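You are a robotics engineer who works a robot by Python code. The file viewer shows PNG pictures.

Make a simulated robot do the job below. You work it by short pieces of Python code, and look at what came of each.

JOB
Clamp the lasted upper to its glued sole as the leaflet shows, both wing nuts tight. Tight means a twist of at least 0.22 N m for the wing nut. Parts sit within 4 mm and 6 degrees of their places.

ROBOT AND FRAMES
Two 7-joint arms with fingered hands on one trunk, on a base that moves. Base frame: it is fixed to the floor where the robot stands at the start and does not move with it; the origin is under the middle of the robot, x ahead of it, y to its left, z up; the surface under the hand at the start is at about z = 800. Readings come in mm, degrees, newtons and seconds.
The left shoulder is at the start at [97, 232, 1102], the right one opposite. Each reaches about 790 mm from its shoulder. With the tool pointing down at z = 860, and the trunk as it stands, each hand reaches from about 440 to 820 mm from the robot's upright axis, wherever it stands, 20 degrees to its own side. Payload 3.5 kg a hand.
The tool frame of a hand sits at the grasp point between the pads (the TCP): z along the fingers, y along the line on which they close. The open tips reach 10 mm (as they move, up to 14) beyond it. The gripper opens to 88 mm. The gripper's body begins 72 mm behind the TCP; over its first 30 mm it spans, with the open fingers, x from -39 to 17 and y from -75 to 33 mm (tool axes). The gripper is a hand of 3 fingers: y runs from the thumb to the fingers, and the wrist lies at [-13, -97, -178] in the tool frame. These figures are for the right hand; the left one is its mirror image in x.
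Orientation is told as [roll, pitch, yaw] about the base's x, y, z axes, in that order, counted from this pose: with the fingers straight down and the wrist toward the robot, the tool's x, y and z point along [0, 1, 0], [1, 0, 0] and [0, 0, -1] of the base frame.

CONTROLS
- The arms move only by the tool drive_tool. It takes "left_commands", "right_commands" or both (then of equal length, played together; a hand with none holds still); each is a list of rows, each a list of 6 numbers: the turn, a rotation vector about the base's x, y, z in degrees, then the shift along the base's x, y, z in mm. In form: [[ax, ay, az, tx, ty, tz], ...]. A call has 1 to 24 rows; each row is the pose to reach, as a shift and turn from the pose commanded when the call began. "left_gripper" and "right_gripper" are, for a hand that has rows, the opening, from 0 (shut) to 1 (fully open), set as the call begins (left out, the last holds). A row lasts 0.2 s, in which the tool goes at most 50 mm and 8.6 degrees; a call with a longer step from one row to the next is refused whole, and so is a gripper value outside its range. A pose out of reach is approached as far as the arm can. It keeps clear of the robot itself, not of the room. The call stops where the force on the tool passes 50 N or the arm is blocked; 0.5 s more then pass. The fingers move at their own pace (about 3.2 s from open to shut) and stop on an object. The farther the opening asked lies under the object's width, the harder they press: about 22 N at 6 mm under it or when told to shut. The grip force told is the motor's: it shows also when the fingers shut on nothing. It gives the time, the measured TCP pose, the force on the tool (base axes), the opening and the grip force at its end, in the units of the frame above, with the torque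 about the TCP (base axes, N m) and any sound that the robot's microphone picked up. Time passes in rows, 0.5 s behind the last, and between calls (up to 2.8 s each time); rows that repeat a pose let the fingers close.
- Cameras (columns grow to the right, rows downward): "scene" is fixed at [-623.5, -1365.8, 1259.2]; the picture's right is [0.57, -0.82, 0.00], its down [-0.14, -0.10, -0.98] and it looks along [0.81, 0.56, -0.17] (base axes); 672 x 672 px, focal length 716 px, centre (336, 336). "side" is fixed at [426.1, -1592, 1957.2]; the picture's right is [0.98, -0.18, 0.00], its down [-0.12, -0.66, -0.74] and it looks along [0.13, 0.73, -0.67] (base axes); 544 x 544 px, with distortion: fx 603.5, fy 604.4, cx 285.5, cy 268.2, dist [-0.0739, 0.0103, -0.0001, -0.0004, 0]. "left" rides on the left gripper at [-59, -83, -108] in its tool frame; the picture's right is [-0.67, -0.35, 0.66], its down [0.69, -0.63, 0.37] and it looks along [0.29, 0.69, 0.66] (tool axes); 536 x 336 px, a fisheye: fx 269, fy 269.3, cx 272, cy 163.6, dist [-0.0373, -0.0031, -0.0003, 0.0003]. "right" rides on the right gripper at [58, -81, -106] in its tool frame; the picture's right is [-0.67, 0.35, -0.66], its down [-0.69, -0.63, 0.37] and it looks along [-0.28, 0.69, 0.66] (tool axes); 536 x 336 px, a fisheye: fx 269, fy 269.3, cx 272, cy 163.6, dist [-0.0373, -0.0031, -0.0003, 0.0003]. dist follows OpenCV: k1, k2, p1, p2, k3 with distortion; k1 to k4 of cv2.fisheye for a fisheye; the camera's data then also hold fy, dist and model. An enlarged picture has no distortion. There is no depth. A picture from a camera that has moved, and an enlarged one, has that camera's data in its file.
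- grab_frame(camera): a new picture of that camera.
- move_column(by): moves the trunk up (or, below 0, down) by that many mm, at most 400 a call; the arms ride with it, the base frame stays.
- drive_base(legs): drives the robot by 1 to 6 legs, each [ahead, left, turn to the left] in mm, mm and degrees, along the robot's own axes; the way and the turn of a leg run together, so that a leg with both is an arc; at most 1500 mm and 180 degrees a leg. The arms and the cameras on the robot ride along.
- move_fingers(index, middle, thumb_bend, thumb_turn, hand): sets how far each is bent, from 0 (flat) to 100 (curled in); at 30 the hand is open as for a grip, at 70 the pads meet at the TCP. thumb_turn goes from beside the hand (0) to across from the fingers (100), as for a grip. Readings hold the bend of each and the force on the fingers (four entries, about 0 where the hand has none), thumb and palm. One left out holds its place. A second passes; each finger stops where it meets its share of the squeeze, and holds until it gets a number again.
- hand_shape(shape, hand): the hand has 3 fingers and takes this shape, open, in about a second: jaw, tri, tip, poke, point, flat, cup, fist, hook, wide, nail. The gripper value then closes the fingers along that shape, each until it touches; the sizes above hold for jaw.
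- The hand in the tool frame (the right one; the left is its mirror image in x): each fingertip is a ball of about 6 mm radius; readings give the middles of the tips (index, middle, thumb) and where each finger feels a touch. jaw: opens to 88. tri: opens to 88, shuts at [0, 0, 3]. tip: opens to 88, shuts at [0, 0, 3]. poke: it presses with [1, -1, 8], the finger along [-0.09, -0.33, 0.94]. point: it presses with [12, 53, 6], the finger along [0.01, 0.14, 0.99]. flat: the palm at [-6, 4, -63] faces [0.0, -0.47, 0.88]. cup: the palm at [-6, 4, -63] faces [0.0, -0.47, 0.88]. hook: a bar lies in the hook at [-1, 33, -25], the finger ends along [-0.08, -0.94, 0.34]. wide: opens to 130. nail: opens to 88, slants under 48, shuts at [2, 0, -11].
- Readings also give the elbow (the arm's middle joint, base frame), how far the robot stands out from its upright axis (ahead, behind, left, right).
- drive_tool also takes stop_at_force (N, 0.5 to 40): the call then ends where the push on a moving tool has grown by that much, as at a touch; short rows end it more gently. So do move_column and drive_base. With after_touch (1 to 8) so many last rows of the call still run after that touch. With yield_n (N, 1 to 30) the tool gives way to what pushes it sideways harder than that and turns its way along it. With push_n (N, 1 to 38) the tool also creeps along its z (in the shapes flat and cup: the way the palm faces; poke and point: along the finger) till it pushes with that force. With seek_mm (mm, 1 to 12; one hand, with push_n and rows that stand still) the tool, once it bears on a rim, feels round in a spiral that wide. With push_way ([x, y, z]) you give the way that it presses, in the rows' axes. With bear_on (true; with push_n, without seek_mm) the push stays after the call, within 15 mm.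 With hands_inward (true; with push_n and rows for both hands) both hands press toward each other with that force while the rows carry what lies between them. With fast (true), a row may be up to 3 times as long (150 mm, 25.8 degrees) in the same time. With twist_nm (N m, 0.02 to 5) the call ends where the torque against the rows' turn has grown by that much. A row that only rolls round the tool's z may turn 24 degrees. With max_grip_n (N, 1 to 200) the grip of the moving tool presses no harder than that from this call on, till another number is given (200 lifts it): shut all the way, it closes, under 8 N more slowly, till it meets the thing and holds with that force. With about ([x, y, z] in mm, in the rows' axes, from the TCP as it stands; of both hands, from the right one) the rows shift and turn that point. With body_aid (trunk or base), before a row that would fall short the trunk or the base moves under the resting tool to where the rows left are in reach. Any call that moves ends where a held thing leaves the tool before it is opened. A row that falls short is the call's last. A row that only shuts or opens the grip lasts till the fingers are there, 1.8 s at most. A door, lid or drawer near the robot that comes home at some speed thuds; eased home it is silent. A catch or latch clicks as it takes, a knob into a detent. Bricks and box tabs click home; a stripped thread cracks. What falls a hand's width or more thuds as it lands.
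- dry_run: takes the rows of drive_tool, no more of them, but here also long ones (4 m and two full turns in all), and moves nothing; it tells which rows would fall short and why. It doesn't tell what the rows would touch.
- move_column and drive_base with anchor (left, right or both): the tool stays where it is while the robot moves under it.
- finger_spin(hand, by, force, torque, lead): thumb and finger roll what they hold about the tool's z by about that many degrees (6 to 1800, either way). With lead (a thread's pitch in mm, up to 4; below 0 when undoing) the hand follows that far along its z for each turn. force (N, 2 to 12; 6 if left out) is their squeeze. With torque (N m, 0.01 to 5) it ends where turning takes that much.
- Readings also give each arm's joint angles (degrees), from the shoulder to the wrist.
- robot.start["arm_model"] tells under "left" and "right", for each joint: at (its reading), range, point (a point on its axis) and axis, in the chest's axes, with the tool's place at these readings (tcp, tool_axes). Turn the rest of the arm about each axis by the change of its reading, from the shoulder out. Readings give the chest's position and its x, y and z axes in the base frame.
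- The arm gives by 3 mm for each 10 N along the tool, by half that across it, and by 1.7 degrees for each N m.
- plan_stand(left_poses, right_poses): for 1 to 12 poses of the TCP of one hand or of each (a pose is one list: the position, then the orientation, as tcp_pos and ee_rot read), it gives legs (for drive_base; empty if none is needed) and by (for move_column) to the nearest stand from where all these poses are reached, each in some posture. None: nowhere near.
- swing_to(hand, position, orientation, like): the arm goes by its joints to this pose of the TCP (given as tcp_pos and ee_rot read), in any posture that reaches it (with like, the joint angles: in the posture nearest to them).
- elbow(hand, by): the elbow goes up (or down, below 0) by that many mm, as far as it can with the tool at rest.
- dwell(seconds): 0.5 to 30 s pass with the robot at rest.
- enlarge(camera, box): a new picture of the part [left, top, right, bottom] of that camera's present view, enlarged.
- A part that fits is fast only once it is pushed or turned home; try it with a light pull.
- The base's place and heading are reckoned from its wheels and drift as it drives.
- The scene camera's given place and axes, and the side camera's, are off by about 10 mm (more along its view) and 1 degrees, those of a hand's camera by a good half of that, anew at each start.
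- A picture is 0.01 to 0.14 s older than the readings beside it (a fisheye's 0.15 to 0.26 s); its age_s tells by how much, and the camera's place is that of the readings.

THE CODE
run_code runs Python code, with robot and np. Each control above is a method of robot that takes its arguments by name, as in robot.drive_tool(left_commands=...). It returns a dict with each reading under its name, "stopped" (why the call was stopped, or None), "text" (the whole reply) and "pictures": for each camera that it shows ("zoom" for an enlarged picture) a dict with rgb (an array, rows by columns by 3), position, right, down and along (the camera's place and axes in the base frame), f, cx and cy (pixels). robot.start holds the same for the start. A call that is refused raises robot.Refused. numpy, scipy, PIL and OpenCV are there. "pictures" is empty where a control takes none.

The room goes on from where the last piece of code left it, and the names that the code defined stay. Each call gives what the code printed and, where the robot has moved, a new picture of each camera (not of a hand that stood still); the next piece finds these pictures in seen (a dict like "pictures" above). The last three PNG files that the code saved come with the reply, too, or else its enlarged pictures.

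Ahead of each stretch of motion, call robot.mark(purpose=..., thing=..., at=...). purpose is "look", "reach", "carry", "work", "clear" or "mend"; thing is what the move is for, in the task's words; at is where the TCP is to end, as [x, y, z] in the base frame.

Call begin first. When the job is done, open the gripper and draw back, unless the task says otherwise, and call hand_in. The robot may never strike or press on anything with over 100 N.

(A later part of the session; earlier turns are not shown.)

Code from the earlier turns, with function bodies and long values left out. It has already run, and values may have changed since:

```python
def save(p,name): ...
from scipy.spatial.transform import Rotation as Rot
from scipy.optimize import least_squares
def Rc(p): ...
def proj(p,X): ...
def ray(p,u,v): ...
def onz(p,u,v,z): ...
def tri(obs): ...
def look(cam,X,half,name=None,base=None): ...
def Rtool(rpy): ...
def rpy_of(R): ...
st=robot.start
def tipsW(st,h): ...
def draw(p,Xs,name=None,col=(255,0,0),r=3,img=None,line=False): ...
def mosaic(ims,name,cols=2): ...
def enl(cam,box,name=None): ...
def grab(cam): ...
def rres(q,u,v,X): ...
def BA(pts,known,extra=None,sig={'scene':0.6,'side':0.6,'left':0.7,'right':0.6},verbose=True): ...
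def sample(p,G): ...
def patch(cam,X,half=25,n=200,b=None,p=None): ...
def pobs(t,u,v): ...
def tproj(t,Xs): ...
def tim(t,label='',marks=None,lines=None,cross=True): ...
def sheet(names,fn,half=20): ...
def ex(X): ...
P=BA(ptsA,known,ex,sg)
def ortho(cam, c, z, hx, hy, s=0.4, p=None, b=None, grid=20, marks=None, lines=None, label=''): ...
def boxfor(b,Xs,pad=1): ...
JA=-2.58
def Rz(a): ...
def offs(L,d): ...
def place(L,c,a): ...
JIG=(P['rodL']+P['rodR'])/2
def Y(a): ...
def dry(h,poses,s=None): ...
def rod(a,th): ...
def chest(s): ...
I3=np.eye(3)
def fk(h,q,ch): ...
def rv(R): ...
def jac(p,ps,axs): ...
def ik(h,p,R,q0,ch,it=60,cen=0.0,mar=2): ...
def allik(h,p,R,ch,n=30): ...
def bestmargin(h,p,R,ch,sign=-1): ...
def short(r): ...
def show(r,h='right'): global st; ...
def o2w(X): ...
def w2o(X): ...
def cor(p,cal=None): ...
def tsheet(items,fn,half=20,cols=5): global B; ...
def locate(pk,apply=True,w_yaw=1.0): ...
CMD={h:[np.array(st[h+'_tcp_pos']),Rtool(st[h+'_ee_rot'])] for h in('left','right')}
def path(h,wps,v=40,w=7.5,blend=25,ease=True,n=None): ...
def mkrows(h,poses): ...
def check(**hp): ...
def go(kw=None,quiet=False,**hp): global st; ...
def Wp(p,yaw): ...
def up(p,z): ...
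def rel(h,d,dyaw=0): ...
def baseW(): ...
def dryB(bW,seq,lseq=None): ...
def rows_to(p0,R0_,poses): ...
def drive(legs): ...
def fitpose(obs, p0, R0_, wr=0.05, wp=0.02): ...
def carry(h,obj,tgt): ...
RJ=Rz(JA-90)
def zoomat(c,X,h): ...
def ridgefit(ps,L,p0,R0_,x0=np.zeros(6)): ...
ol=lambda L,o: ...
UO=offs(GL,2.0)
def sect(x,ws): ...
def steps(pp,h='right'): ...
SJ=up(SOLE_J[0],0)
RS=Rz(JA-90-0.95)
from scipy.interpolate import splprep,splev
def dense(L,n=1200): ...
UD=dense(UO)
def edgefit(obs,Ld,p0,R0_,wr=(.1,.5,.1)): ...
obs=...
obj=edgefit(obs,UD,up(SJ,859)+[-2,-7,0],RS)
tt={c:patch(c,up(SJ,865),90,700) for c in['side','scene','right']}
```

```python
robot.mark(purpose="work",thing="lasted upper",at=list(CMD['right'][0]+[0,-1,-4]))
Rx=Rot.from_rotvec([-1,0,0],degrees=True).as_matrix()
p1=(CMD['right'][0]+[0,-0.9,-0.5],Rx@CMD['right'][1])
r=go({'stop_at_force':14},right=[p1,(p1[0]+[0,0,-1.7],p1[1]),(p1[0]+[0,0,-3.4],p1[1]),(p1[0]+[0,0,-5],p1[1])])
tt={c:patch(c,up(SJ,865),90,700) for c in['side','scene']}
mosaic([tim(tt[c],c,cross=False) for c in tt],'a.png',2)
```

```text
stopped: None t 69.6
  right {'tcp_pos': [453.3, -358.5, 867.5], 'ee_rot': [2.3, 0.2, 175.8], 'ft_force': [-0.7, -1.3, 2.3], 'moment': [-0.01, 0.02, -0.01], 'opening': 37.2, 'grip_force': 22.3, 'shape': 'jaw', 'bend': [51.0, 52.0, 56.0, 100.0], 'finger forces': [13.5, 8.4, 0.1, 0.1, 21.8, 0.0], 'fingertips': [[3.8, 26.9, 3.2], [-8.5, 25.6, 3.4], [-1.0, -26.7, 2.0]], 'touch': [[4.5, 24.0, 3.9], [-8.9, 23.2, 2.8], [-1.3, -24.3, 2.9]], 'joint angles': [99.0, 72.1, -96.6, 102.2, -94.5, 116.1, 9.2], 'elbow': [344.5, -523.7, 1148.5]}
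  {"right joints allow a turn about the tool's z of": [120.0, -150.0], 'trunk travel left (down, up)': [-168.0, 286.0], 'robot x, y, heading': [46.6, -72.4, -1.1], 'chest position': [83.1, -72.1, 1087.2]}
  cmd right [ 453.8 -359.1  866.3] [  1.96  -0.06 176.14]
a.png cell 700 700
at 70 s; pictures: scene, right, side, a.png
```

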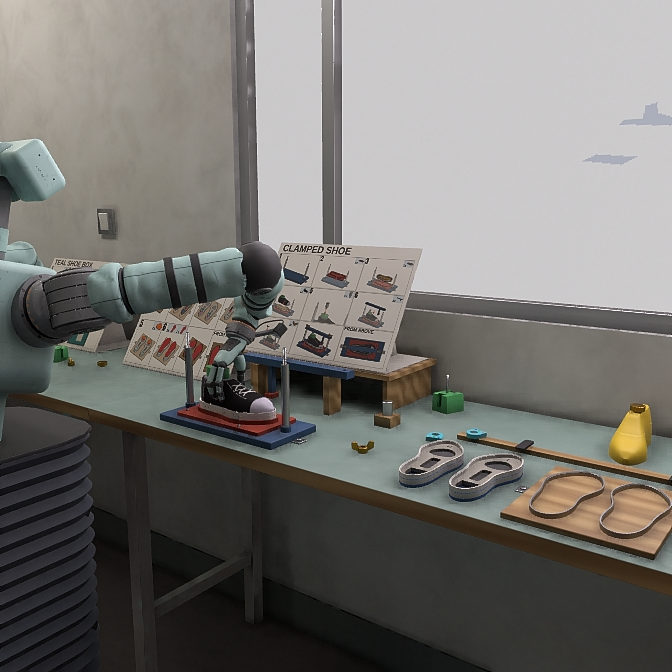

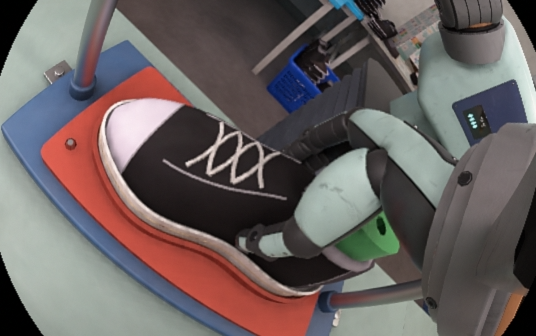

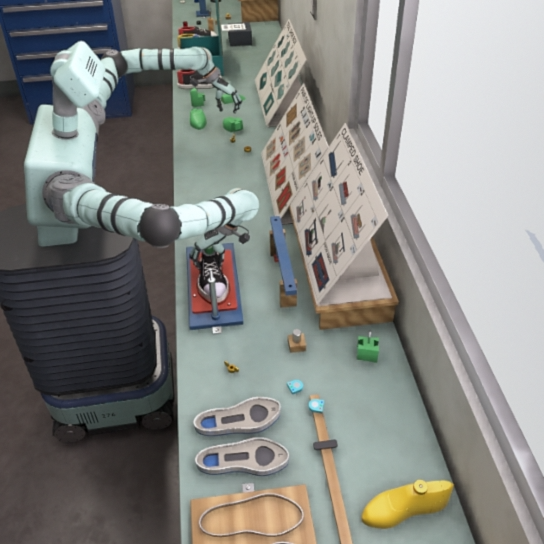

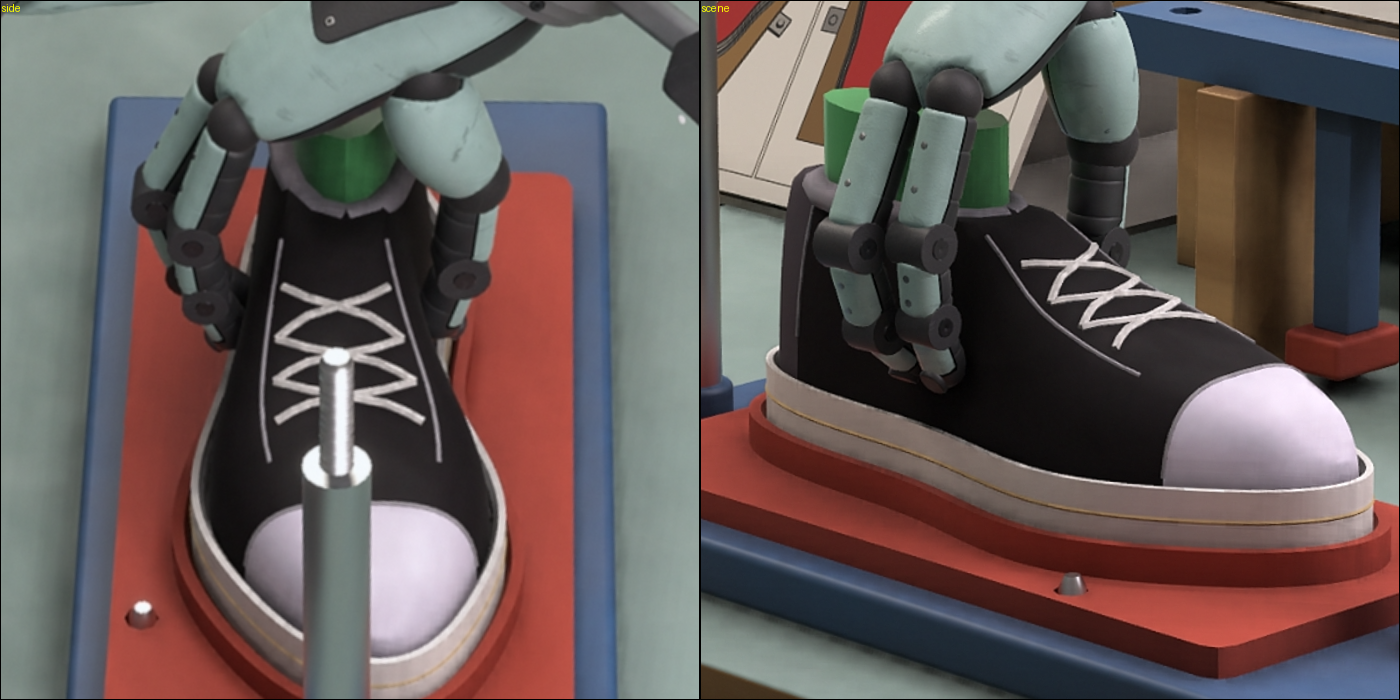

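```python
HP=P['hpin'].copy()
robot.mark(purpose="clear",thing="lasted upper",at=list(CMD['right'][0]+[0,0,85]))
r=go({'right_gripper':0.66},right=[rel('right',[0,0,1]),rel('right',[0,0,1.5]),rel('right',[0,0,2]),rel('right',[0,0,3]),rel('right',[0,0,10]),rel('right',[0,0,28]),rel('right',[0,0,55]),rel('right',[0,0,85])])
pp=path('right',[Wp([500,-385,1000],-152),Wp([595,-570,975],-80),Wp(up(HP,910),-48),Wp(up(HP,875),-42)],v=40,w=8,blend=20)
print(steps(pp))
if not r['stopped'] and check(right=pp+[Wp(up(HP,845),-42)]):
    robot.mark(purpose="reach",thing="steel heel pin",at=list(w2o(up(HP,846))))
    r=go({'right_gripper':0.42},right=pp)
    P['hole']=up(SJ,921)+RS@[-55.3,0,0]
    tsheet([(n,c) for c in('side','scene') for n in('r0','r1','r2','hpin','hole')],'a.png',cols=5);print(o2w(st['right_tcp_pos']))
    mosaic([tim(patch(c,up(HP,850),50,500),c) for c in('side','scene','right')],'b.png',3)
```

```text
stopped: None t 71.7
  right {'tcp_pos': [454.0, -359.5, 949.5], 'ee_rot': [2.2, 0.3, 175.9], 'ft_force': [-0.4, -0.5, -0.9], 'moment': [0.0, -0.01, -0.02], 'opening': 58.5, 'grip_force': 0.0, 'shape': 'jaw', 'bend': [43.0, 44.0, 44.0, 99.0], 'finger forces': [0.1, 0.1, 0.0, 0.0, 0.0, 0.0], 'fingertips': [[4.9, 35.4, 4.0], [-9.0, 35.8, 3.6], [-0.9, -36.7, 1.6]], 'joint angles': [109.5, 75.7, -96.3, 102.6, -95.0, 129.2, 3.0], 'elbow': [327.1, -525.0, 1186.8]}
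  {"right joints allow a turn about the tool's z of": [130.0, -140.0], 'trunk travel left (down, up)': [-168.0, 286.0], 'robot x, y, heading': [46.6, -72.4, -1.1], 'chest position': [83.1, -71.9, 1087.0]}
  cmd right [ 453.8 -359.1  951.3] [  1.96  -0.06 176.14]
(np.float64(7.8879107534042365), np.float64(27.90486696652153))
20 rows; every row is in reach
right fingertips at the last pose, as now bent (base frame): [[665.0, -653.0, 840.0], [655.0, -664.0, 841.0], [609.0, -609.0, 842.0]]
stopped: None t 76.7
  right {'tcp_pos': [636.3, -633.4, 872.4], 'ee_rot': [0.2, 0.2, -43.1], 'ft_force': [0.5, -0.3, -0.7], 'moment': [0.04, -0.01, 0.01], 'opening': 37.2, 'grip_force': 0.0, 'shape': 'jaw', 'bend': [53.0, 53.0, 52.0, 100.0], 'finger forces': [0.0, 0.0, 0.1, 0.1, 0.1, 0.1], 'fingertips': [[5.4, 23.5, 3.6], [-8.8, 24.3, 2.6], [-0.1, -25.3, 2.3]], 'joint angles': [103.7, 84.5, -115.9, 76.1, -116.1, 50.4, -124.7], 'elbow': [289.7, -561.7, 1167.0]}
  {"right joints allow a turn about the tool's z of": [70.0, -20.0], 'trunk travel left (down, up)': [-168.0, 286.0], 'robot x, y, heading': [46.6, -72.4, -1.1], 'chest position': [83.3, -72.6, 1087.0]}
  cmd right [ 636.16 -633.86  875.59] [  0.     0.   -42.93]
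a.png cell 200 200
[ 643.94 -622.79  871.81]
b.png cell 500 500
at 77 s; pictures: scene, right, side, a.png, b.png
```

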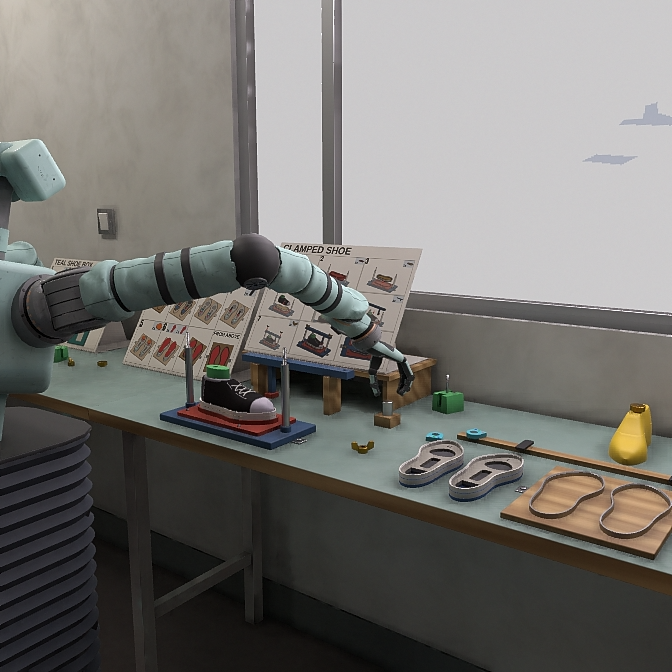

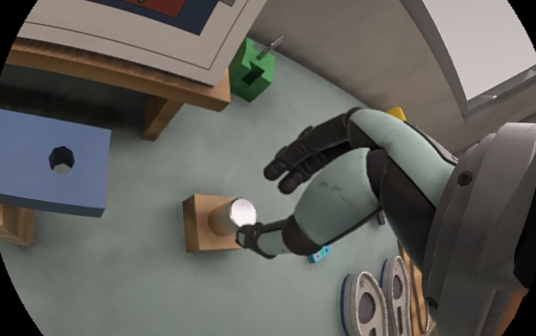

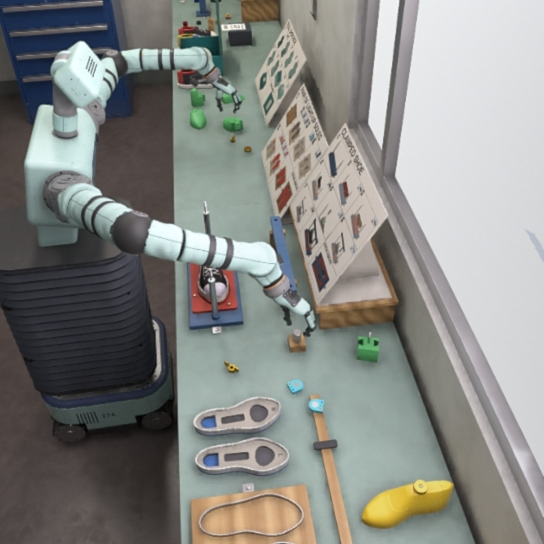

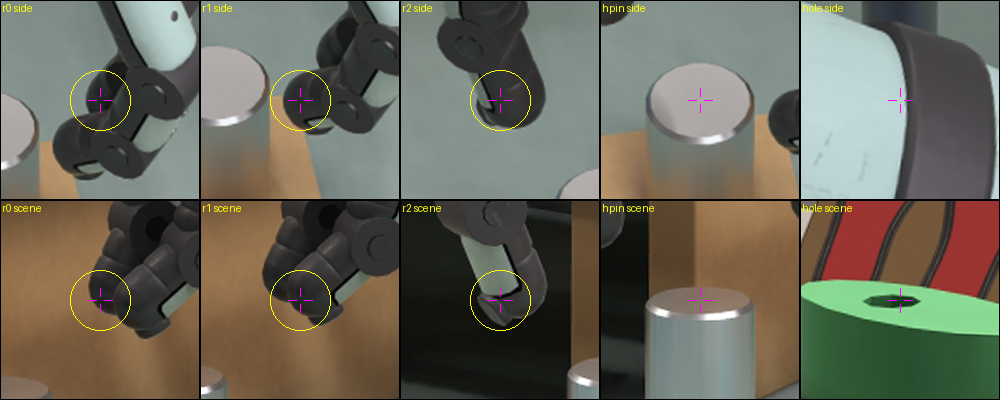

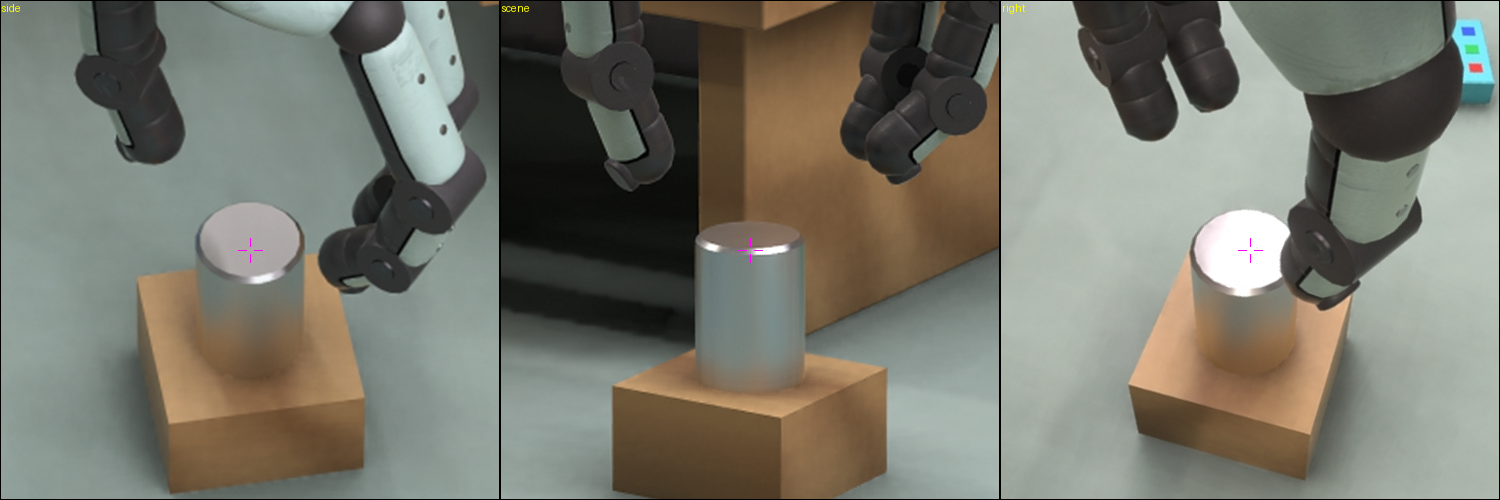

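```python
r=go(right=path('right',[rel('right',[-0.6,0.9,-29.5])],v=14),quiet=True)
r=go({'right_gripper':0.0},right=[rel('right',[0,0,0])])
if st['right_grip_force']>15 and st['right_opening']>10:
    pre=patch('scene',up(HP,850),50,500)
    robot.mark(purpose="carry",thing="steel heel pin",at=list(w2o(up(P['hole'],941))))
    r=go(right=path('right',[rel('right',[0,0,36])],v=10))
    tt={c:patch(c,up(HP,875),50,500) for c in('side','scene','right')}
    mosaic([tim(pre)]+[tim(tt[c],c) for c in tt],'b.png',2)
```

```text
stopped: None t 79.6
  right {'tcp_pos': [636.5, -631.6, 846.3], 'ee_rot': [0.2, 0.2, -43.1], 'ft_force': [0.2, -0.8, 0.6], 'mean force': [0.18, 0.11, 0.15], 'moment': [0.03, 0.0, 0.0], 'opening': 12.4, 'grip_force': 15.6, 'shape': 'jaw', 'bend': [65.0, 66.0, 62.0, 100.0], 'finger forces': [9.8, 4.6, 0.1, 0.0, 13.8, 0.0], 'fingertips': [[4.8, 10.9, 4.0], [-10.1, 8.9, 3.2], [-0.1, -16.3, 2.0]], 'touch': [[3.3, 7.9, 3.9], [-8.3, 6.8, 3.1], [0.3, -11.7, 1.7]], 'joint angles': [99.9, 82.8, -115.7, 75.5, -117.5, 47.0, -120.3], 'elbow': [295.9, -559.4, 1152.6]}
  {"right joints allow a turn about the tool's z of": [70.0, -30.0], 'trunk travel left (down, up)': [-168.0, 286.0], 'robot x, y, heading': [46.6, -72.4, -1.1], 'chest position': [84.8, -72.2, 1087.2]}
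  cmd right [ 635.56 -632.96  846.09] [  0.     0.   -42.93]
stopped: None t 81.1
  right {'tcp_pos': [635.1, -632.4, 881.9], 'ee_rot': [0.2, 0.3, -43.1], 'ft_force': [0.0, -0.2, -0.8], 'moment': [-0.01, 0.0, 0.01], 'opening': 9.9, 'grip_force': 21.7, 'shape': 'jaw', 'bend': [66.0, 67.0, 62.0, 100.0], 'finger forces': [13.2, 7.3, 0.0, 0.1, 19.3, 0.0], 'fingertips': [[11.5, 8.7, 2.9], [-9.1, 10.2, 2.9], [-3.4, -13.0, 1.3]], 'touch': [[8.9, 7.0, 2.6], [-7.2, 7.0, 3.0], [-1.9, -9.8, 2.7]], 'joint angles': [104.4, 85.3, -115.2, 76.8, -116.5, 51.8, -125.7], 'elbow': [286.7, -559.9, 1171.0]}
  {"right joints allow a turn about the tool's z of": [70.0, -20.0], 'trunk travel left (down, up)': [-168.0, 286.0], 'robot x, y, heading': [46.6, -72.4, -1.1], 'chest position': [85.1, -72.5, 1087.2]}
  cmd right [ 635.56 -632.96  882.09] [  0.     0.   -42.93]
b.png cell 500 500
at 81 s; pictures: scene, right, side, b.png
```

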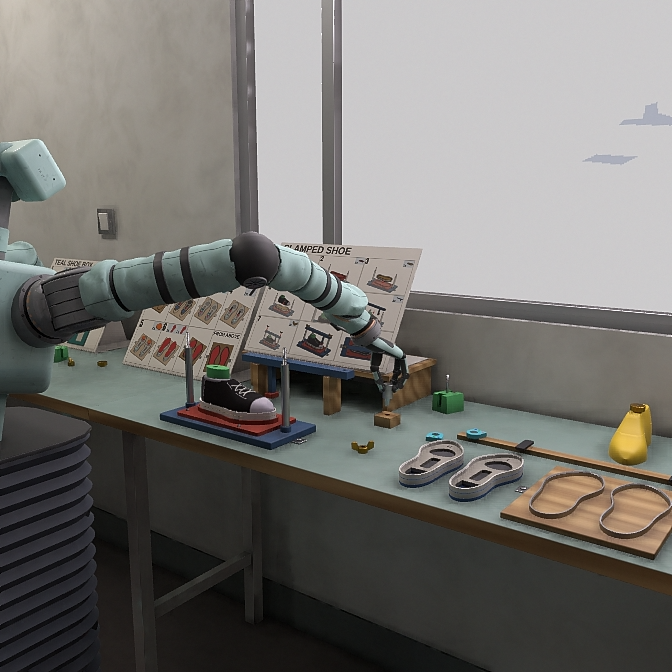

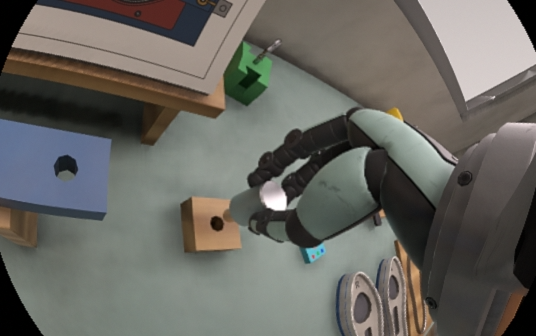

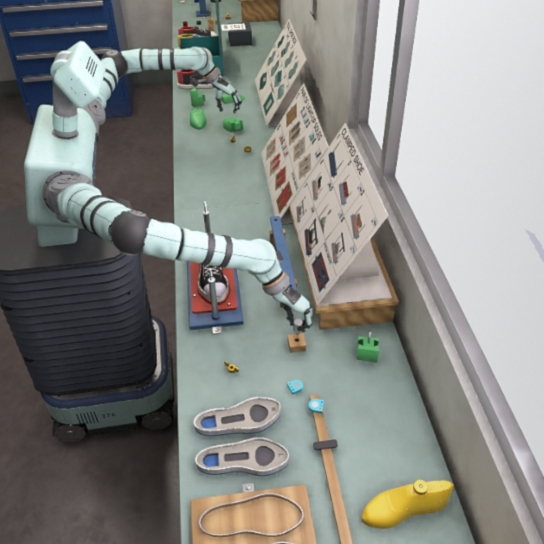

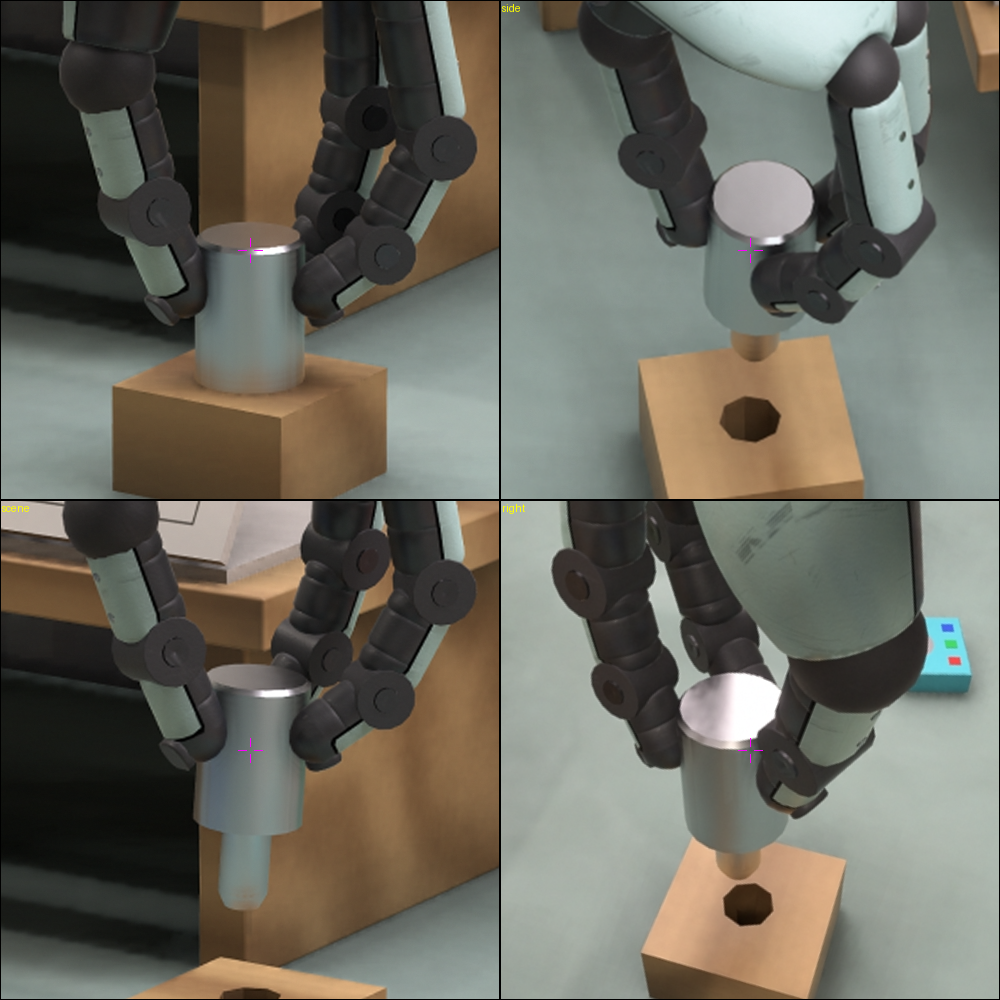

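```python
def tri2(*a): return tri([(lambda o:(cor(o[0]),o[1],o[2]))(pobs(t,*uv)) for t,uv in a])
def axisR(a):
    a=a/np.linalg.norm(a);v=np.cross([0,0,1.],a);return Rot.from_rotvec(v/max(np.linalg.norm(v),1e-9)*np.arccos(a[2])).as_matrix()
top,e1=tri2((tt['side'],(263,199)),(tt['scene'],(257.5,179)));tip,e2=tri2((tt['side'],(254,348)),(tt['scene'],(243,406)))
print(top,e1,tip,e2,np.linalg.norm(top-tip))
obj=(tip,axisR(top-tip));H=P['hole']+[-0.5,1.5,0]
tgt=[carry('right',obj,o) for o in [([625,-600,945],Rz(4)),([545,-440,985],Rz(14)),(up(H,965),Rz(24)),(up(H,930),Rz(24))]]
pp=path('right',tgt,v=40,blend=15);print(steps(pp),rpy_of(pp[-1][1]))
if check(right=pp):
    r=go(right=pp)
    tt={c:patch(c,up(H,945),45,600) for c in('side','scene','right')}
    mosaic([tim(tt[c],c) for c in tt],'b.png',3)
```

```text
[ 646.52 -623.26  889.18] [0.2, 0.2] [ 645.32 -620.57  841.85] [0.2, 0.2] 47.41813742549488
(np.float64(2.3825871165739683), np.float64(36.97925365002546)) [ -1.45  -3.26 -18.89]
14 rows; right hand would fall short: row 13, 14 (row 13: joint 3, 4 at its end (1 is at the shoulder); short by 9.0 mm and 0.0 degrees; another posture of the arm reaches the last pose; with body_aid the robot looks for a place from which the rows are in reach)
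right fingertips at the last pose, as now bent (base frame): [[470.0, -309.0, 966.0], [464.0, -328.0, 967.0], [444.0, -315.0, 966.0]]
at 81 s; pictures: scene, side
```

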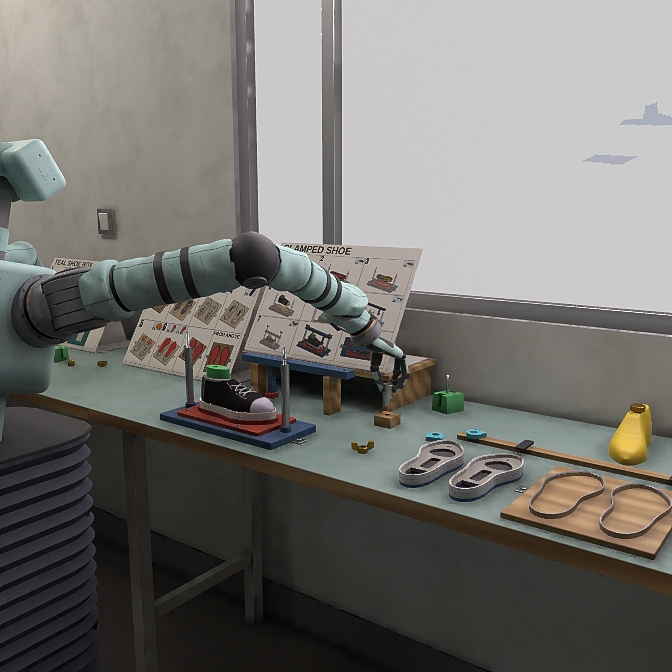

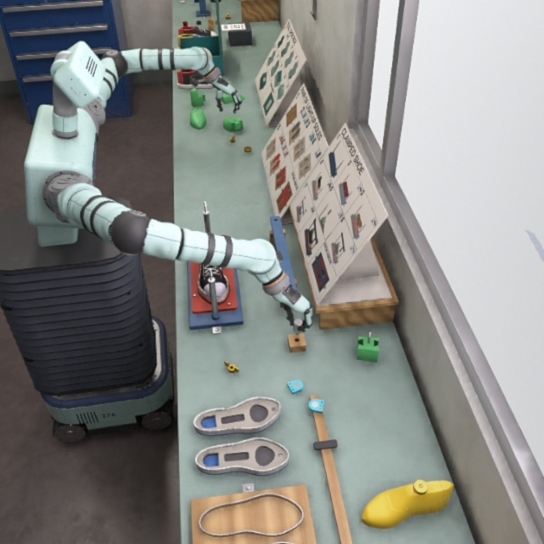

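```python
for a in [-12,-22,-35]:
    tgt=[carry('right',obj,o) for o in [([625,-600,945],Rz(a*.15)),([545,-440,985],Rz(a*.6)),(up(H,965),Rz(a)),(up(H,930),Rz(a))]]
    pp=path('right',tgt,v=40,blend=15);print(steps(pp),rpy_of(pp[-1][1]))
    if check(right=pp+[carry('right',obj,(up(H,900)-[8,0,0],Rz(a)))]):
        r=go(right=pp)
        tt={c:patch(c,up(H,945),45,600) for c in('side','scene','right')}
        mosaic([tim(tt[c],c) for c in tt],'b.png',3);break
```

```text
(np.float64(1.374717352176213), np.float64(37.09062709433138)) [ -1.45  -3.26 -54.89]
15 rows; every row is in reach
right fingertips at the last pose, as now bent (base frame): [[464.0, -316.0, 936.0], [448.0, -328.0, 937.0], [440.0, -306.0, 936.0]]
stopped: None t 85.0
  right {'tcp_pos': [457.8, -314.7, 969.0], 'ee_rot': [-1.2, -3.1, -54.9], 'ft_force': [-0.8, 0.2, -1.4], 'moment': [-0.04, -0.03, -0.02], 'opening': 9.5, 'grip_force': 21.9, 'shape': 'jaw', 'bend': [63.0, 67.0, 62.0, 100.0], 'finger forces': [20.6, 16.3, 0.0, 0.0, 19.8, 0.0], 'fingertips': [[6.8, 12.4, 4.1], [-9.2, 8.9, 2.6], [0.4, -13.7, 1.6]], 'touch': [[5.7, 10.2, 4.2], [-6.2, 7.5, 4.9], [1.1, -10.6, 2.4]], 'joint angles': [132.6, 71.1, -109.8, 138.2, -137.0, 117.5, -78.5], 'elbow': [322.6, -486.5, 1263.0]}
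  {"right joints allow a turn about the tool's z of": [250.0, -20.0], 'trunk travel left (down, up)': [-168.0, 286.0], 'robot x, y, heading': [46.6, -72.4, -1.1], 'chest position': [84.0, -70.9, 1088.4]}
  cmd right [ 458.22 -315.29  970.21] [ -1.45  -3.26 -54.89]
b.png cell 600 600
at 85 s; pictures: scene, right, side, b.png
```

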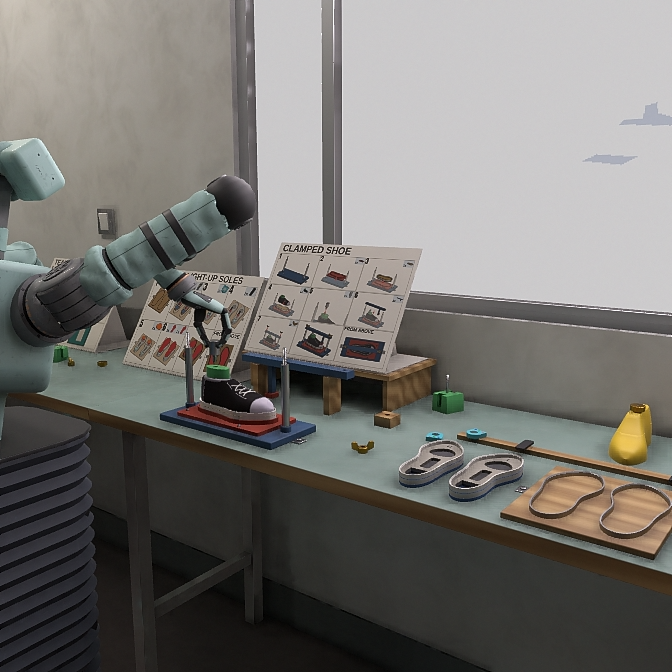

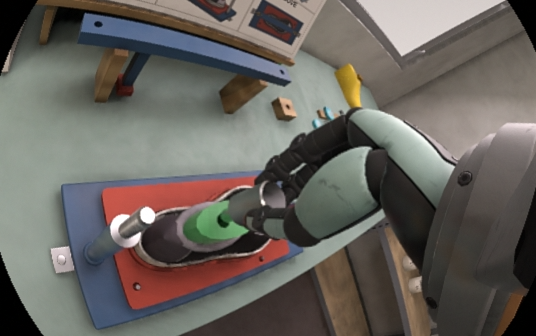

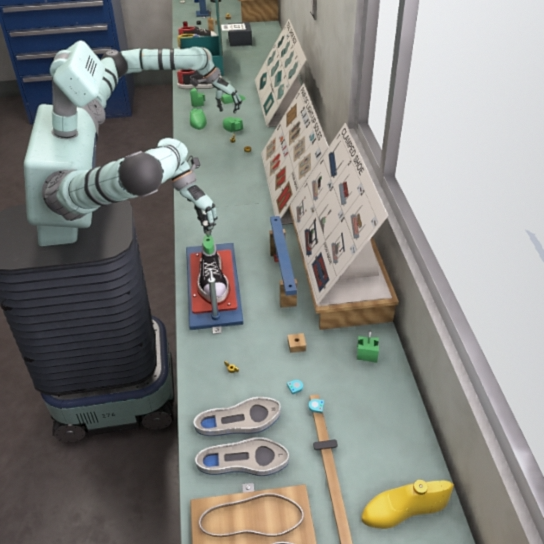

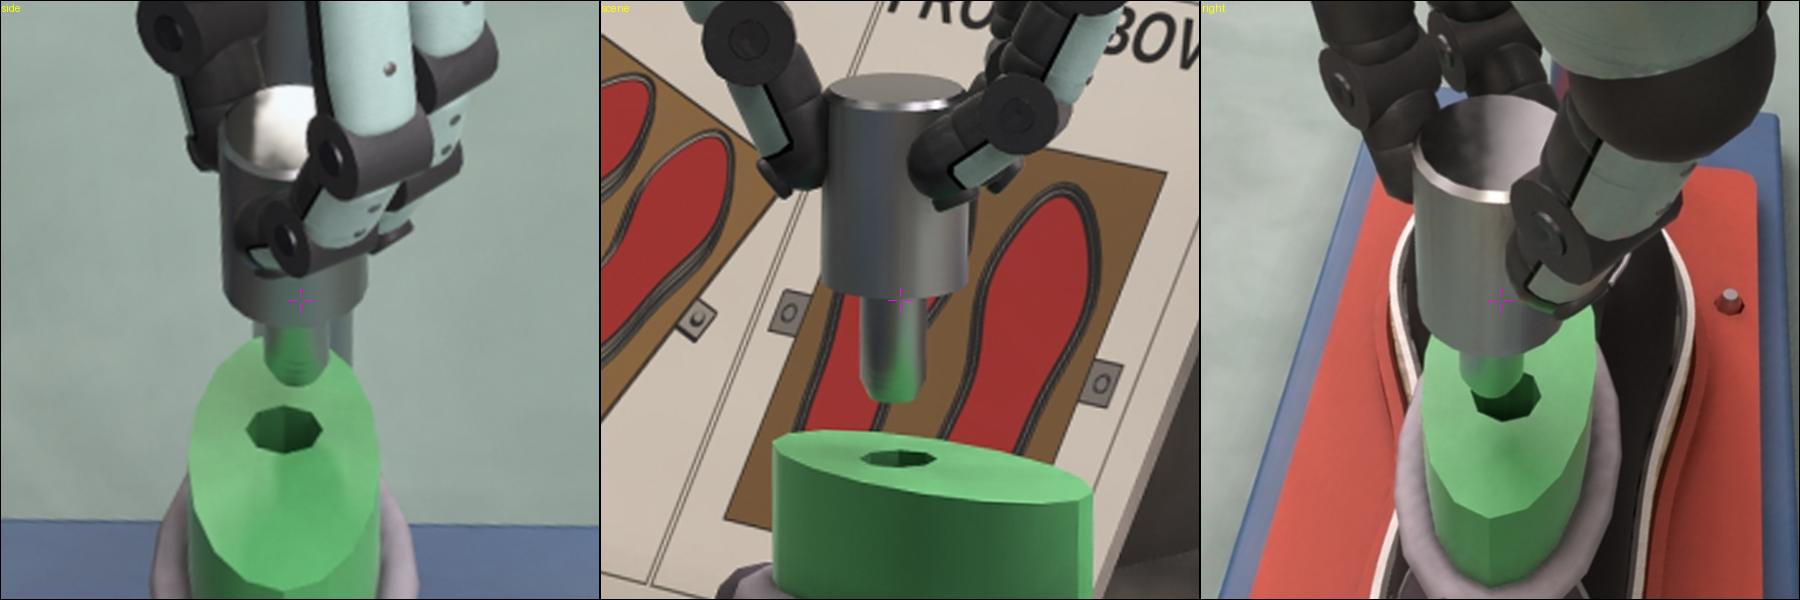

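```python
H,e0=tri2((tt['side'],(284,429)),(tt['scene'],(298,458)));top,e1=tri2((tt['side'],(292,130)),(tt['scene'],(297,88)));tip,e2=tri2((tt['side'],(296.5,372)),(tt['scene'],(292,399)))
print(H,e0,top,e1,tip,e2,np.linalg.norm(top-tip),(H-JIG)@RJ)
obj=(tip,axisR(top-tip))
r=go(right=path('right',[carry('right',obj,(H+[0,0,2],I3))],v=5))
tt={c:patch(c,H+[0,0,12],30,600) for c in('side','scene','right')}
mosaic([tim(tt[c],c) for c in tt],'b.png',3)
```

```text
[ 461.23 -310.56  921.46] [0.1, 0.1] [ 462.46 -309.28  977.62] [0.0, 0.0] [ 463.24 -307.29  929.76] [0.2, 0.2] 47.90569011846249 [-54.25  -1.55 104.06]
stopped: None t 85.9
  right {'tcp_pos': [456.9, -315.8, 961.9], 'ee_rot': [-3.3, -4.3, -54.7], 'ft_force': [0.0, 1.3, -1.6], 'moment': [-0.01, 0.0, 0.02], 'opening': 9.8, 'grip_force': 21.8, 'shape': 'jaw', 'bend': [65.0, 67.0, 62.0, 100.0], 'finger forces': [19.2, 11.8, 0.0, 0.0, 22.3, 0.1], 'fingertips': [[3.4, 11.0, 3.5], [-9.0, 10.4, 3.0], [0.3, -14.4, 1.9]], 'touch': [[3.3, 9.4, 3.4], [-6.6, 6.8, 3.8], [0.4, -12.0, 2.2]], 'joint angles': [132.4, 69.0, -111.2, 138.0, -137.7, 118.6, -78.4], 'elbow': [327.7, -480.9, 1264.4]}
  {"right joints allow a turn about the tool's z of": [260.0, -20.0], 'trunk travel left (down, up)': [-168.0, 286.0], 'robot x, y, heading': [46.6, -72.4, -1.1], 'chest position': [84.1, -70.8, 1088.4]}
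  cmd right [ 456.84 -316.88  963.93] [ -3.61  -4.63 -54.74]
b.png cell 600 600
at 86 s; pictures: scene, right, side, b.png
```

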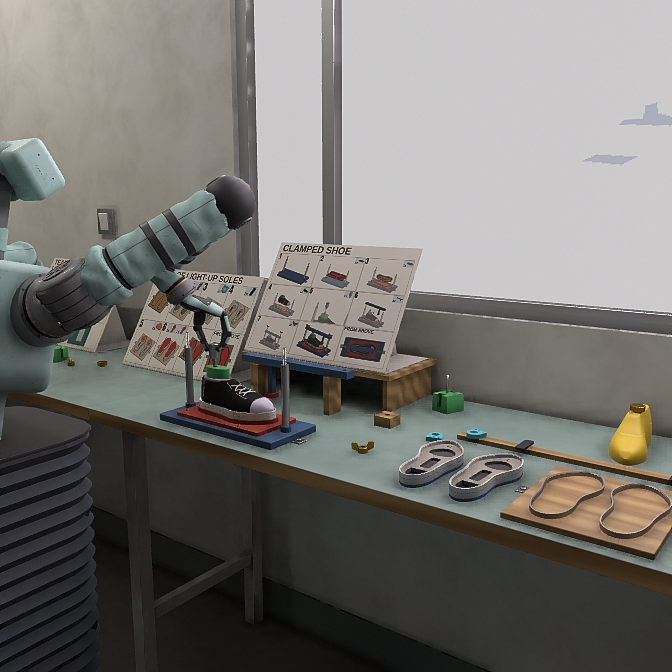

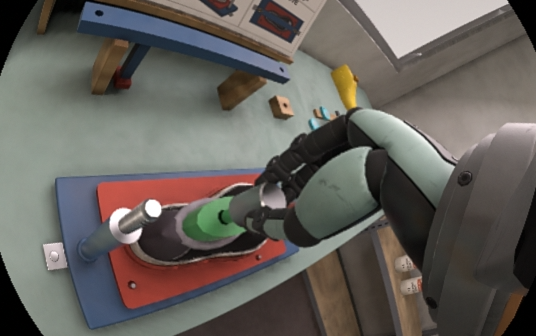

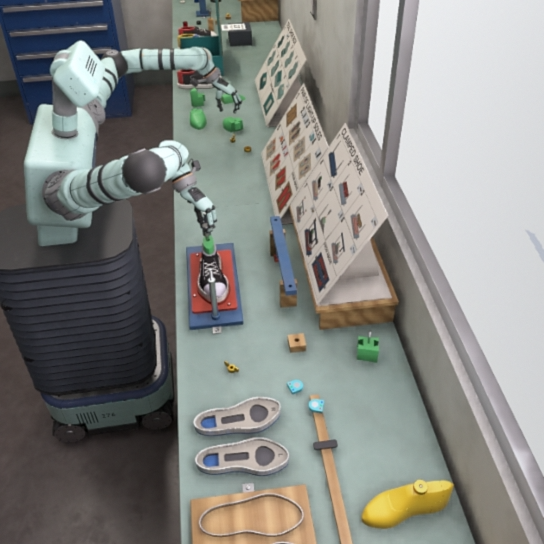

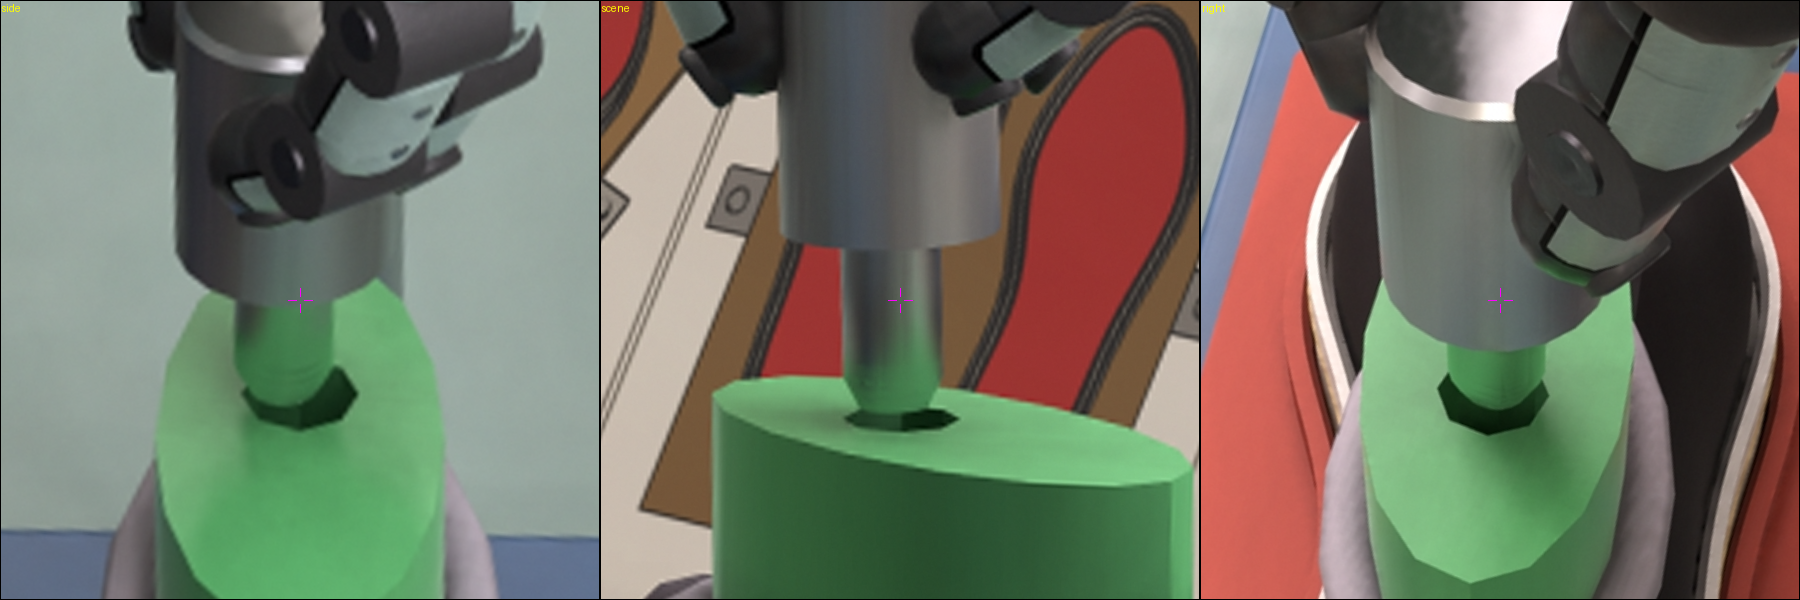

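```python
r=go({'stop_at_force':7},right=[rel('right',[1.6,0,0])]+[rel('right',[1.6,0,-z]) for z in(1.5,4,8,12,16,18.5,20.5)])
tt={c:patch(c,H+[0,0,12],30,600) for c in('side','scene','right')}
mosaic([tim(tt[c],c) for c in tt],'b.png',3)
```

```text
stopped: None t 87.8
  right {'tcp_pos': [458.0, -315.4, 943.3], 'ee_rot': [-3.2, -4.2, -54.7], 'ft_force': [0.0, 0.0, 2.3], 'moment': [0.04, 0.02, -0.01], 'opening': 10.3, 'grip_force': 22.4, 'shape': 'jaw', 'bend': [66.0, 67.0, 61.0, 100.0], 'finger forces': [17.4, 7.0, 0.0, 0.0, 21.9, 0.1], 'fingertips': [[6.1, 10.4, 3.3], [-9.0, 10.4, 3.0], [0.3, -14.4, 1.9]], 'touch': [[5.3, 8.1, 3.5], [-6.9, 7.0, 2.9], [0.0, -12.6, 2.1]], 'joint angles': [129.2, 67.6, -112.0, 138.0, -140.1, 117.1, -75.4], 'elbow': [338.5, -477.7, 1249.7]}
  {"right joints allow a turn about the tool's z of": [260.0, -20.0], 'trunk travel left (down, up)': [-168.0, 286.0], 'robot x, y, heading': [46.6, -72.4, -1.1], 'chest position': [83.9, -70.5, 1088.4]}
  cmd right [ 458.44 -316.88  943.43] [ -3.61  -4.63 -54.74]
b.png cell 600 600
at 88 s; pictures: scene, right, side, b.png
```

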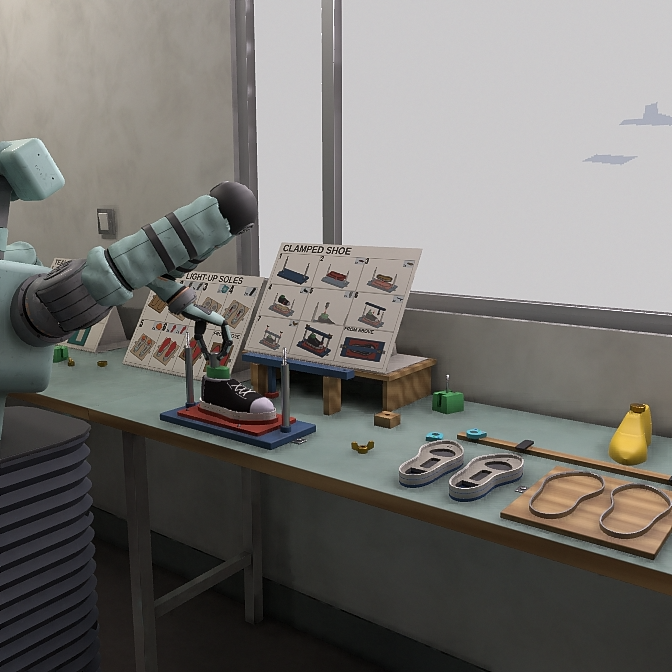

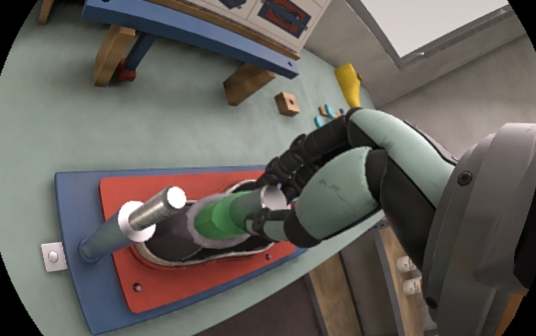

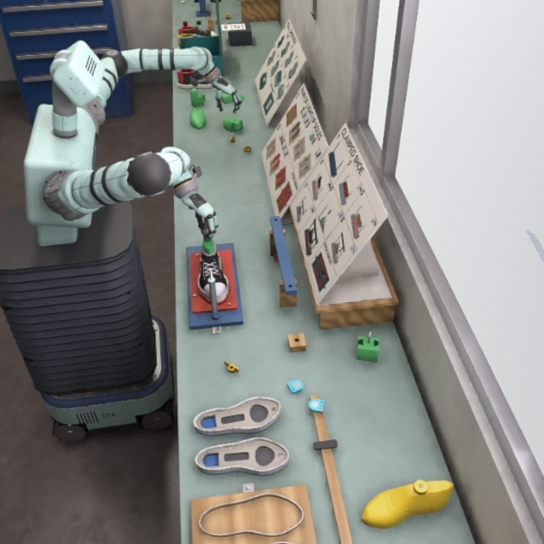

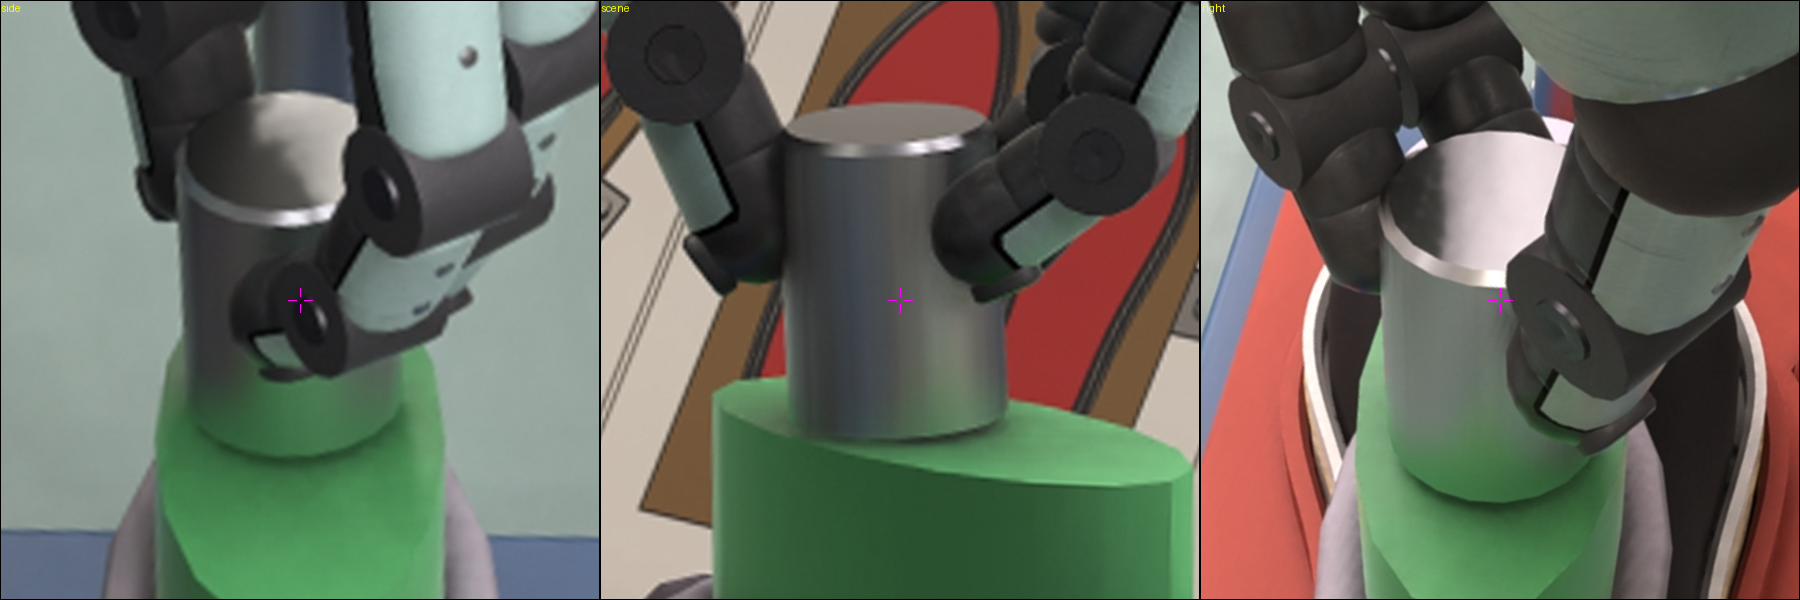

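```python
BAR=(P['barL']+P['barR'])/2;RB=Rz(JA+90);Gb=BAR+RB@[10.5,0,0];print(BAR,Gb)
robot.mark(purpose="clear",thing="steel heel pin",at=list(CMD['right'][0]+[0,0,36]))
r=go({'right_gripper':0.48},right=[rel('right',[0,0,.5]),rel('right',[0,0,.8]),rel('right',[0,0,1]),rel('right',[0,0,2]),rel('right',[0,0,8]),rel('right',[0,0,20]),rel('right',[0,0,36])])
pp=path('right',[Wp([520,-325,995],-36),Wp(up(Gb,975)-[8,0,0],-8),Wp(up(Gb,925),JA)],v=35,w=7,blend=15)
print(steps(pp))
if not r['stopped'] and check(right=pp+[Wp(up(Gb,898),JA)]):
    robot.mark(purpose="reach",thing="clamp bar",at=list(w2o(up(Gb,899.5))))
    r=go(right=pp)
    tsheet([(n,c) for c in('side','scene') for n in('r0','r1','r2','barL','barR')],'a.png',cols=5);print(o2w(st['right_tcp_pos']))
    mosaic([tim(patch(c,up(BAR,880)+[0,40,0],120,600),c) for c in('side','scene')]+[tim(patch(c,up(JIG,900),150,600),c) for c in('side','scene')],'b.png',2)
```

```text
[ 654.94 -373.64  903.51] [ 655.41 -363.15  903.51]
stopped: None t 90.6
  right {'tcp_pos': [457.1, -316.8, 979.5], 'ee_rot': [-3.2, -4.2, -54.8], 'ft_force': [-0.7, 0.6, -0.9], 'moment': [0.01, 0.01, -0.05], 'opening': 41.6, 'grip_force': 0.1, 'shape': 'jaw', 'bend': [51.0, 51.0, 51.0, 100.0], 'finger forces': [0.0, 0.0, 0.0, 0.0, 0.0, 0.0], 'fingertips': [[4.3, 26.8, 3.1], [-8.9, 26.2, 2.7], [0.4, -27.9, 2.6]], 'joint angles': [135.0, 70.2, -110.9, 137.1, -135.9, 119.3, -81.3], 'elbow': [317.7, -482.1, 1269.3]}
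  {"right joints allow a turn about the tool's z of": [260.0, -30.0], 'trunk travel left (down, up)': [-168.0, 286.0], 'robot x, y, heading': [46.6, -72.4, -1.1], 'chest position': [83.5, -70.7, 1088.4]}
  cmd right [ 458.44 -316.88  979.43] [ -3.61  -4.63 -54.74]
(np.float64(6.334486930216843), np.float64(30.426708578938022))
11 rows; every row is in reach
right fingertips at the last pose, as now bent (base frame): [[679.0, -370.0, 894.0], [678.0, -384.0, 894.0], [624.0, -372.0, 894.0]]
stopped: None t 93.2
  right {'tcp_pos': [650.5, -372.7, 922.8], 'ee_rot': [0.3, 0.3, -3.5], 'ft_force': [0.1, -0.6, 0.1], 'moment': [-0.02, 0.01, 0.01], 'opening': 41.8, 'grip_force': 0.1, 'shape': 'jaw', 'bend': [51.0, 51.0, 51.0, 100.0], 'finger forces': [0.1, 0.1, 0.1, 0.0, 0.1, 0.1], 'fingertips': [[4.3, 26.8, 3.1], [-8.9, 26.2, 2.7], [0.4, -27.9, 2.6]], 'joint angles': [110.7, 77.5, -104.8, 100.6, -122.0, 54.9, -134.0], 'elbow': [320.6, -533.0, 1186.4]}
  {"right joints allow a turn about the tool's z of": [140.0, -20.0], 'trunk travel left (down, up)': [-168.0, 286.0], 'robot x, y, heading': [46.6, -72.4, -1.1], 'chest position': [84.1, -71.2, 1088.4]}
  cmd right [ 652.01 -373.98  925.59] [ 0.    0.   -3.51]
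a.png cell 200 200
[ 653.88 -361.89  922.21]
b.png cell 600 600
at 93 s; pictures: scene, right, side, a.png, b.png
```

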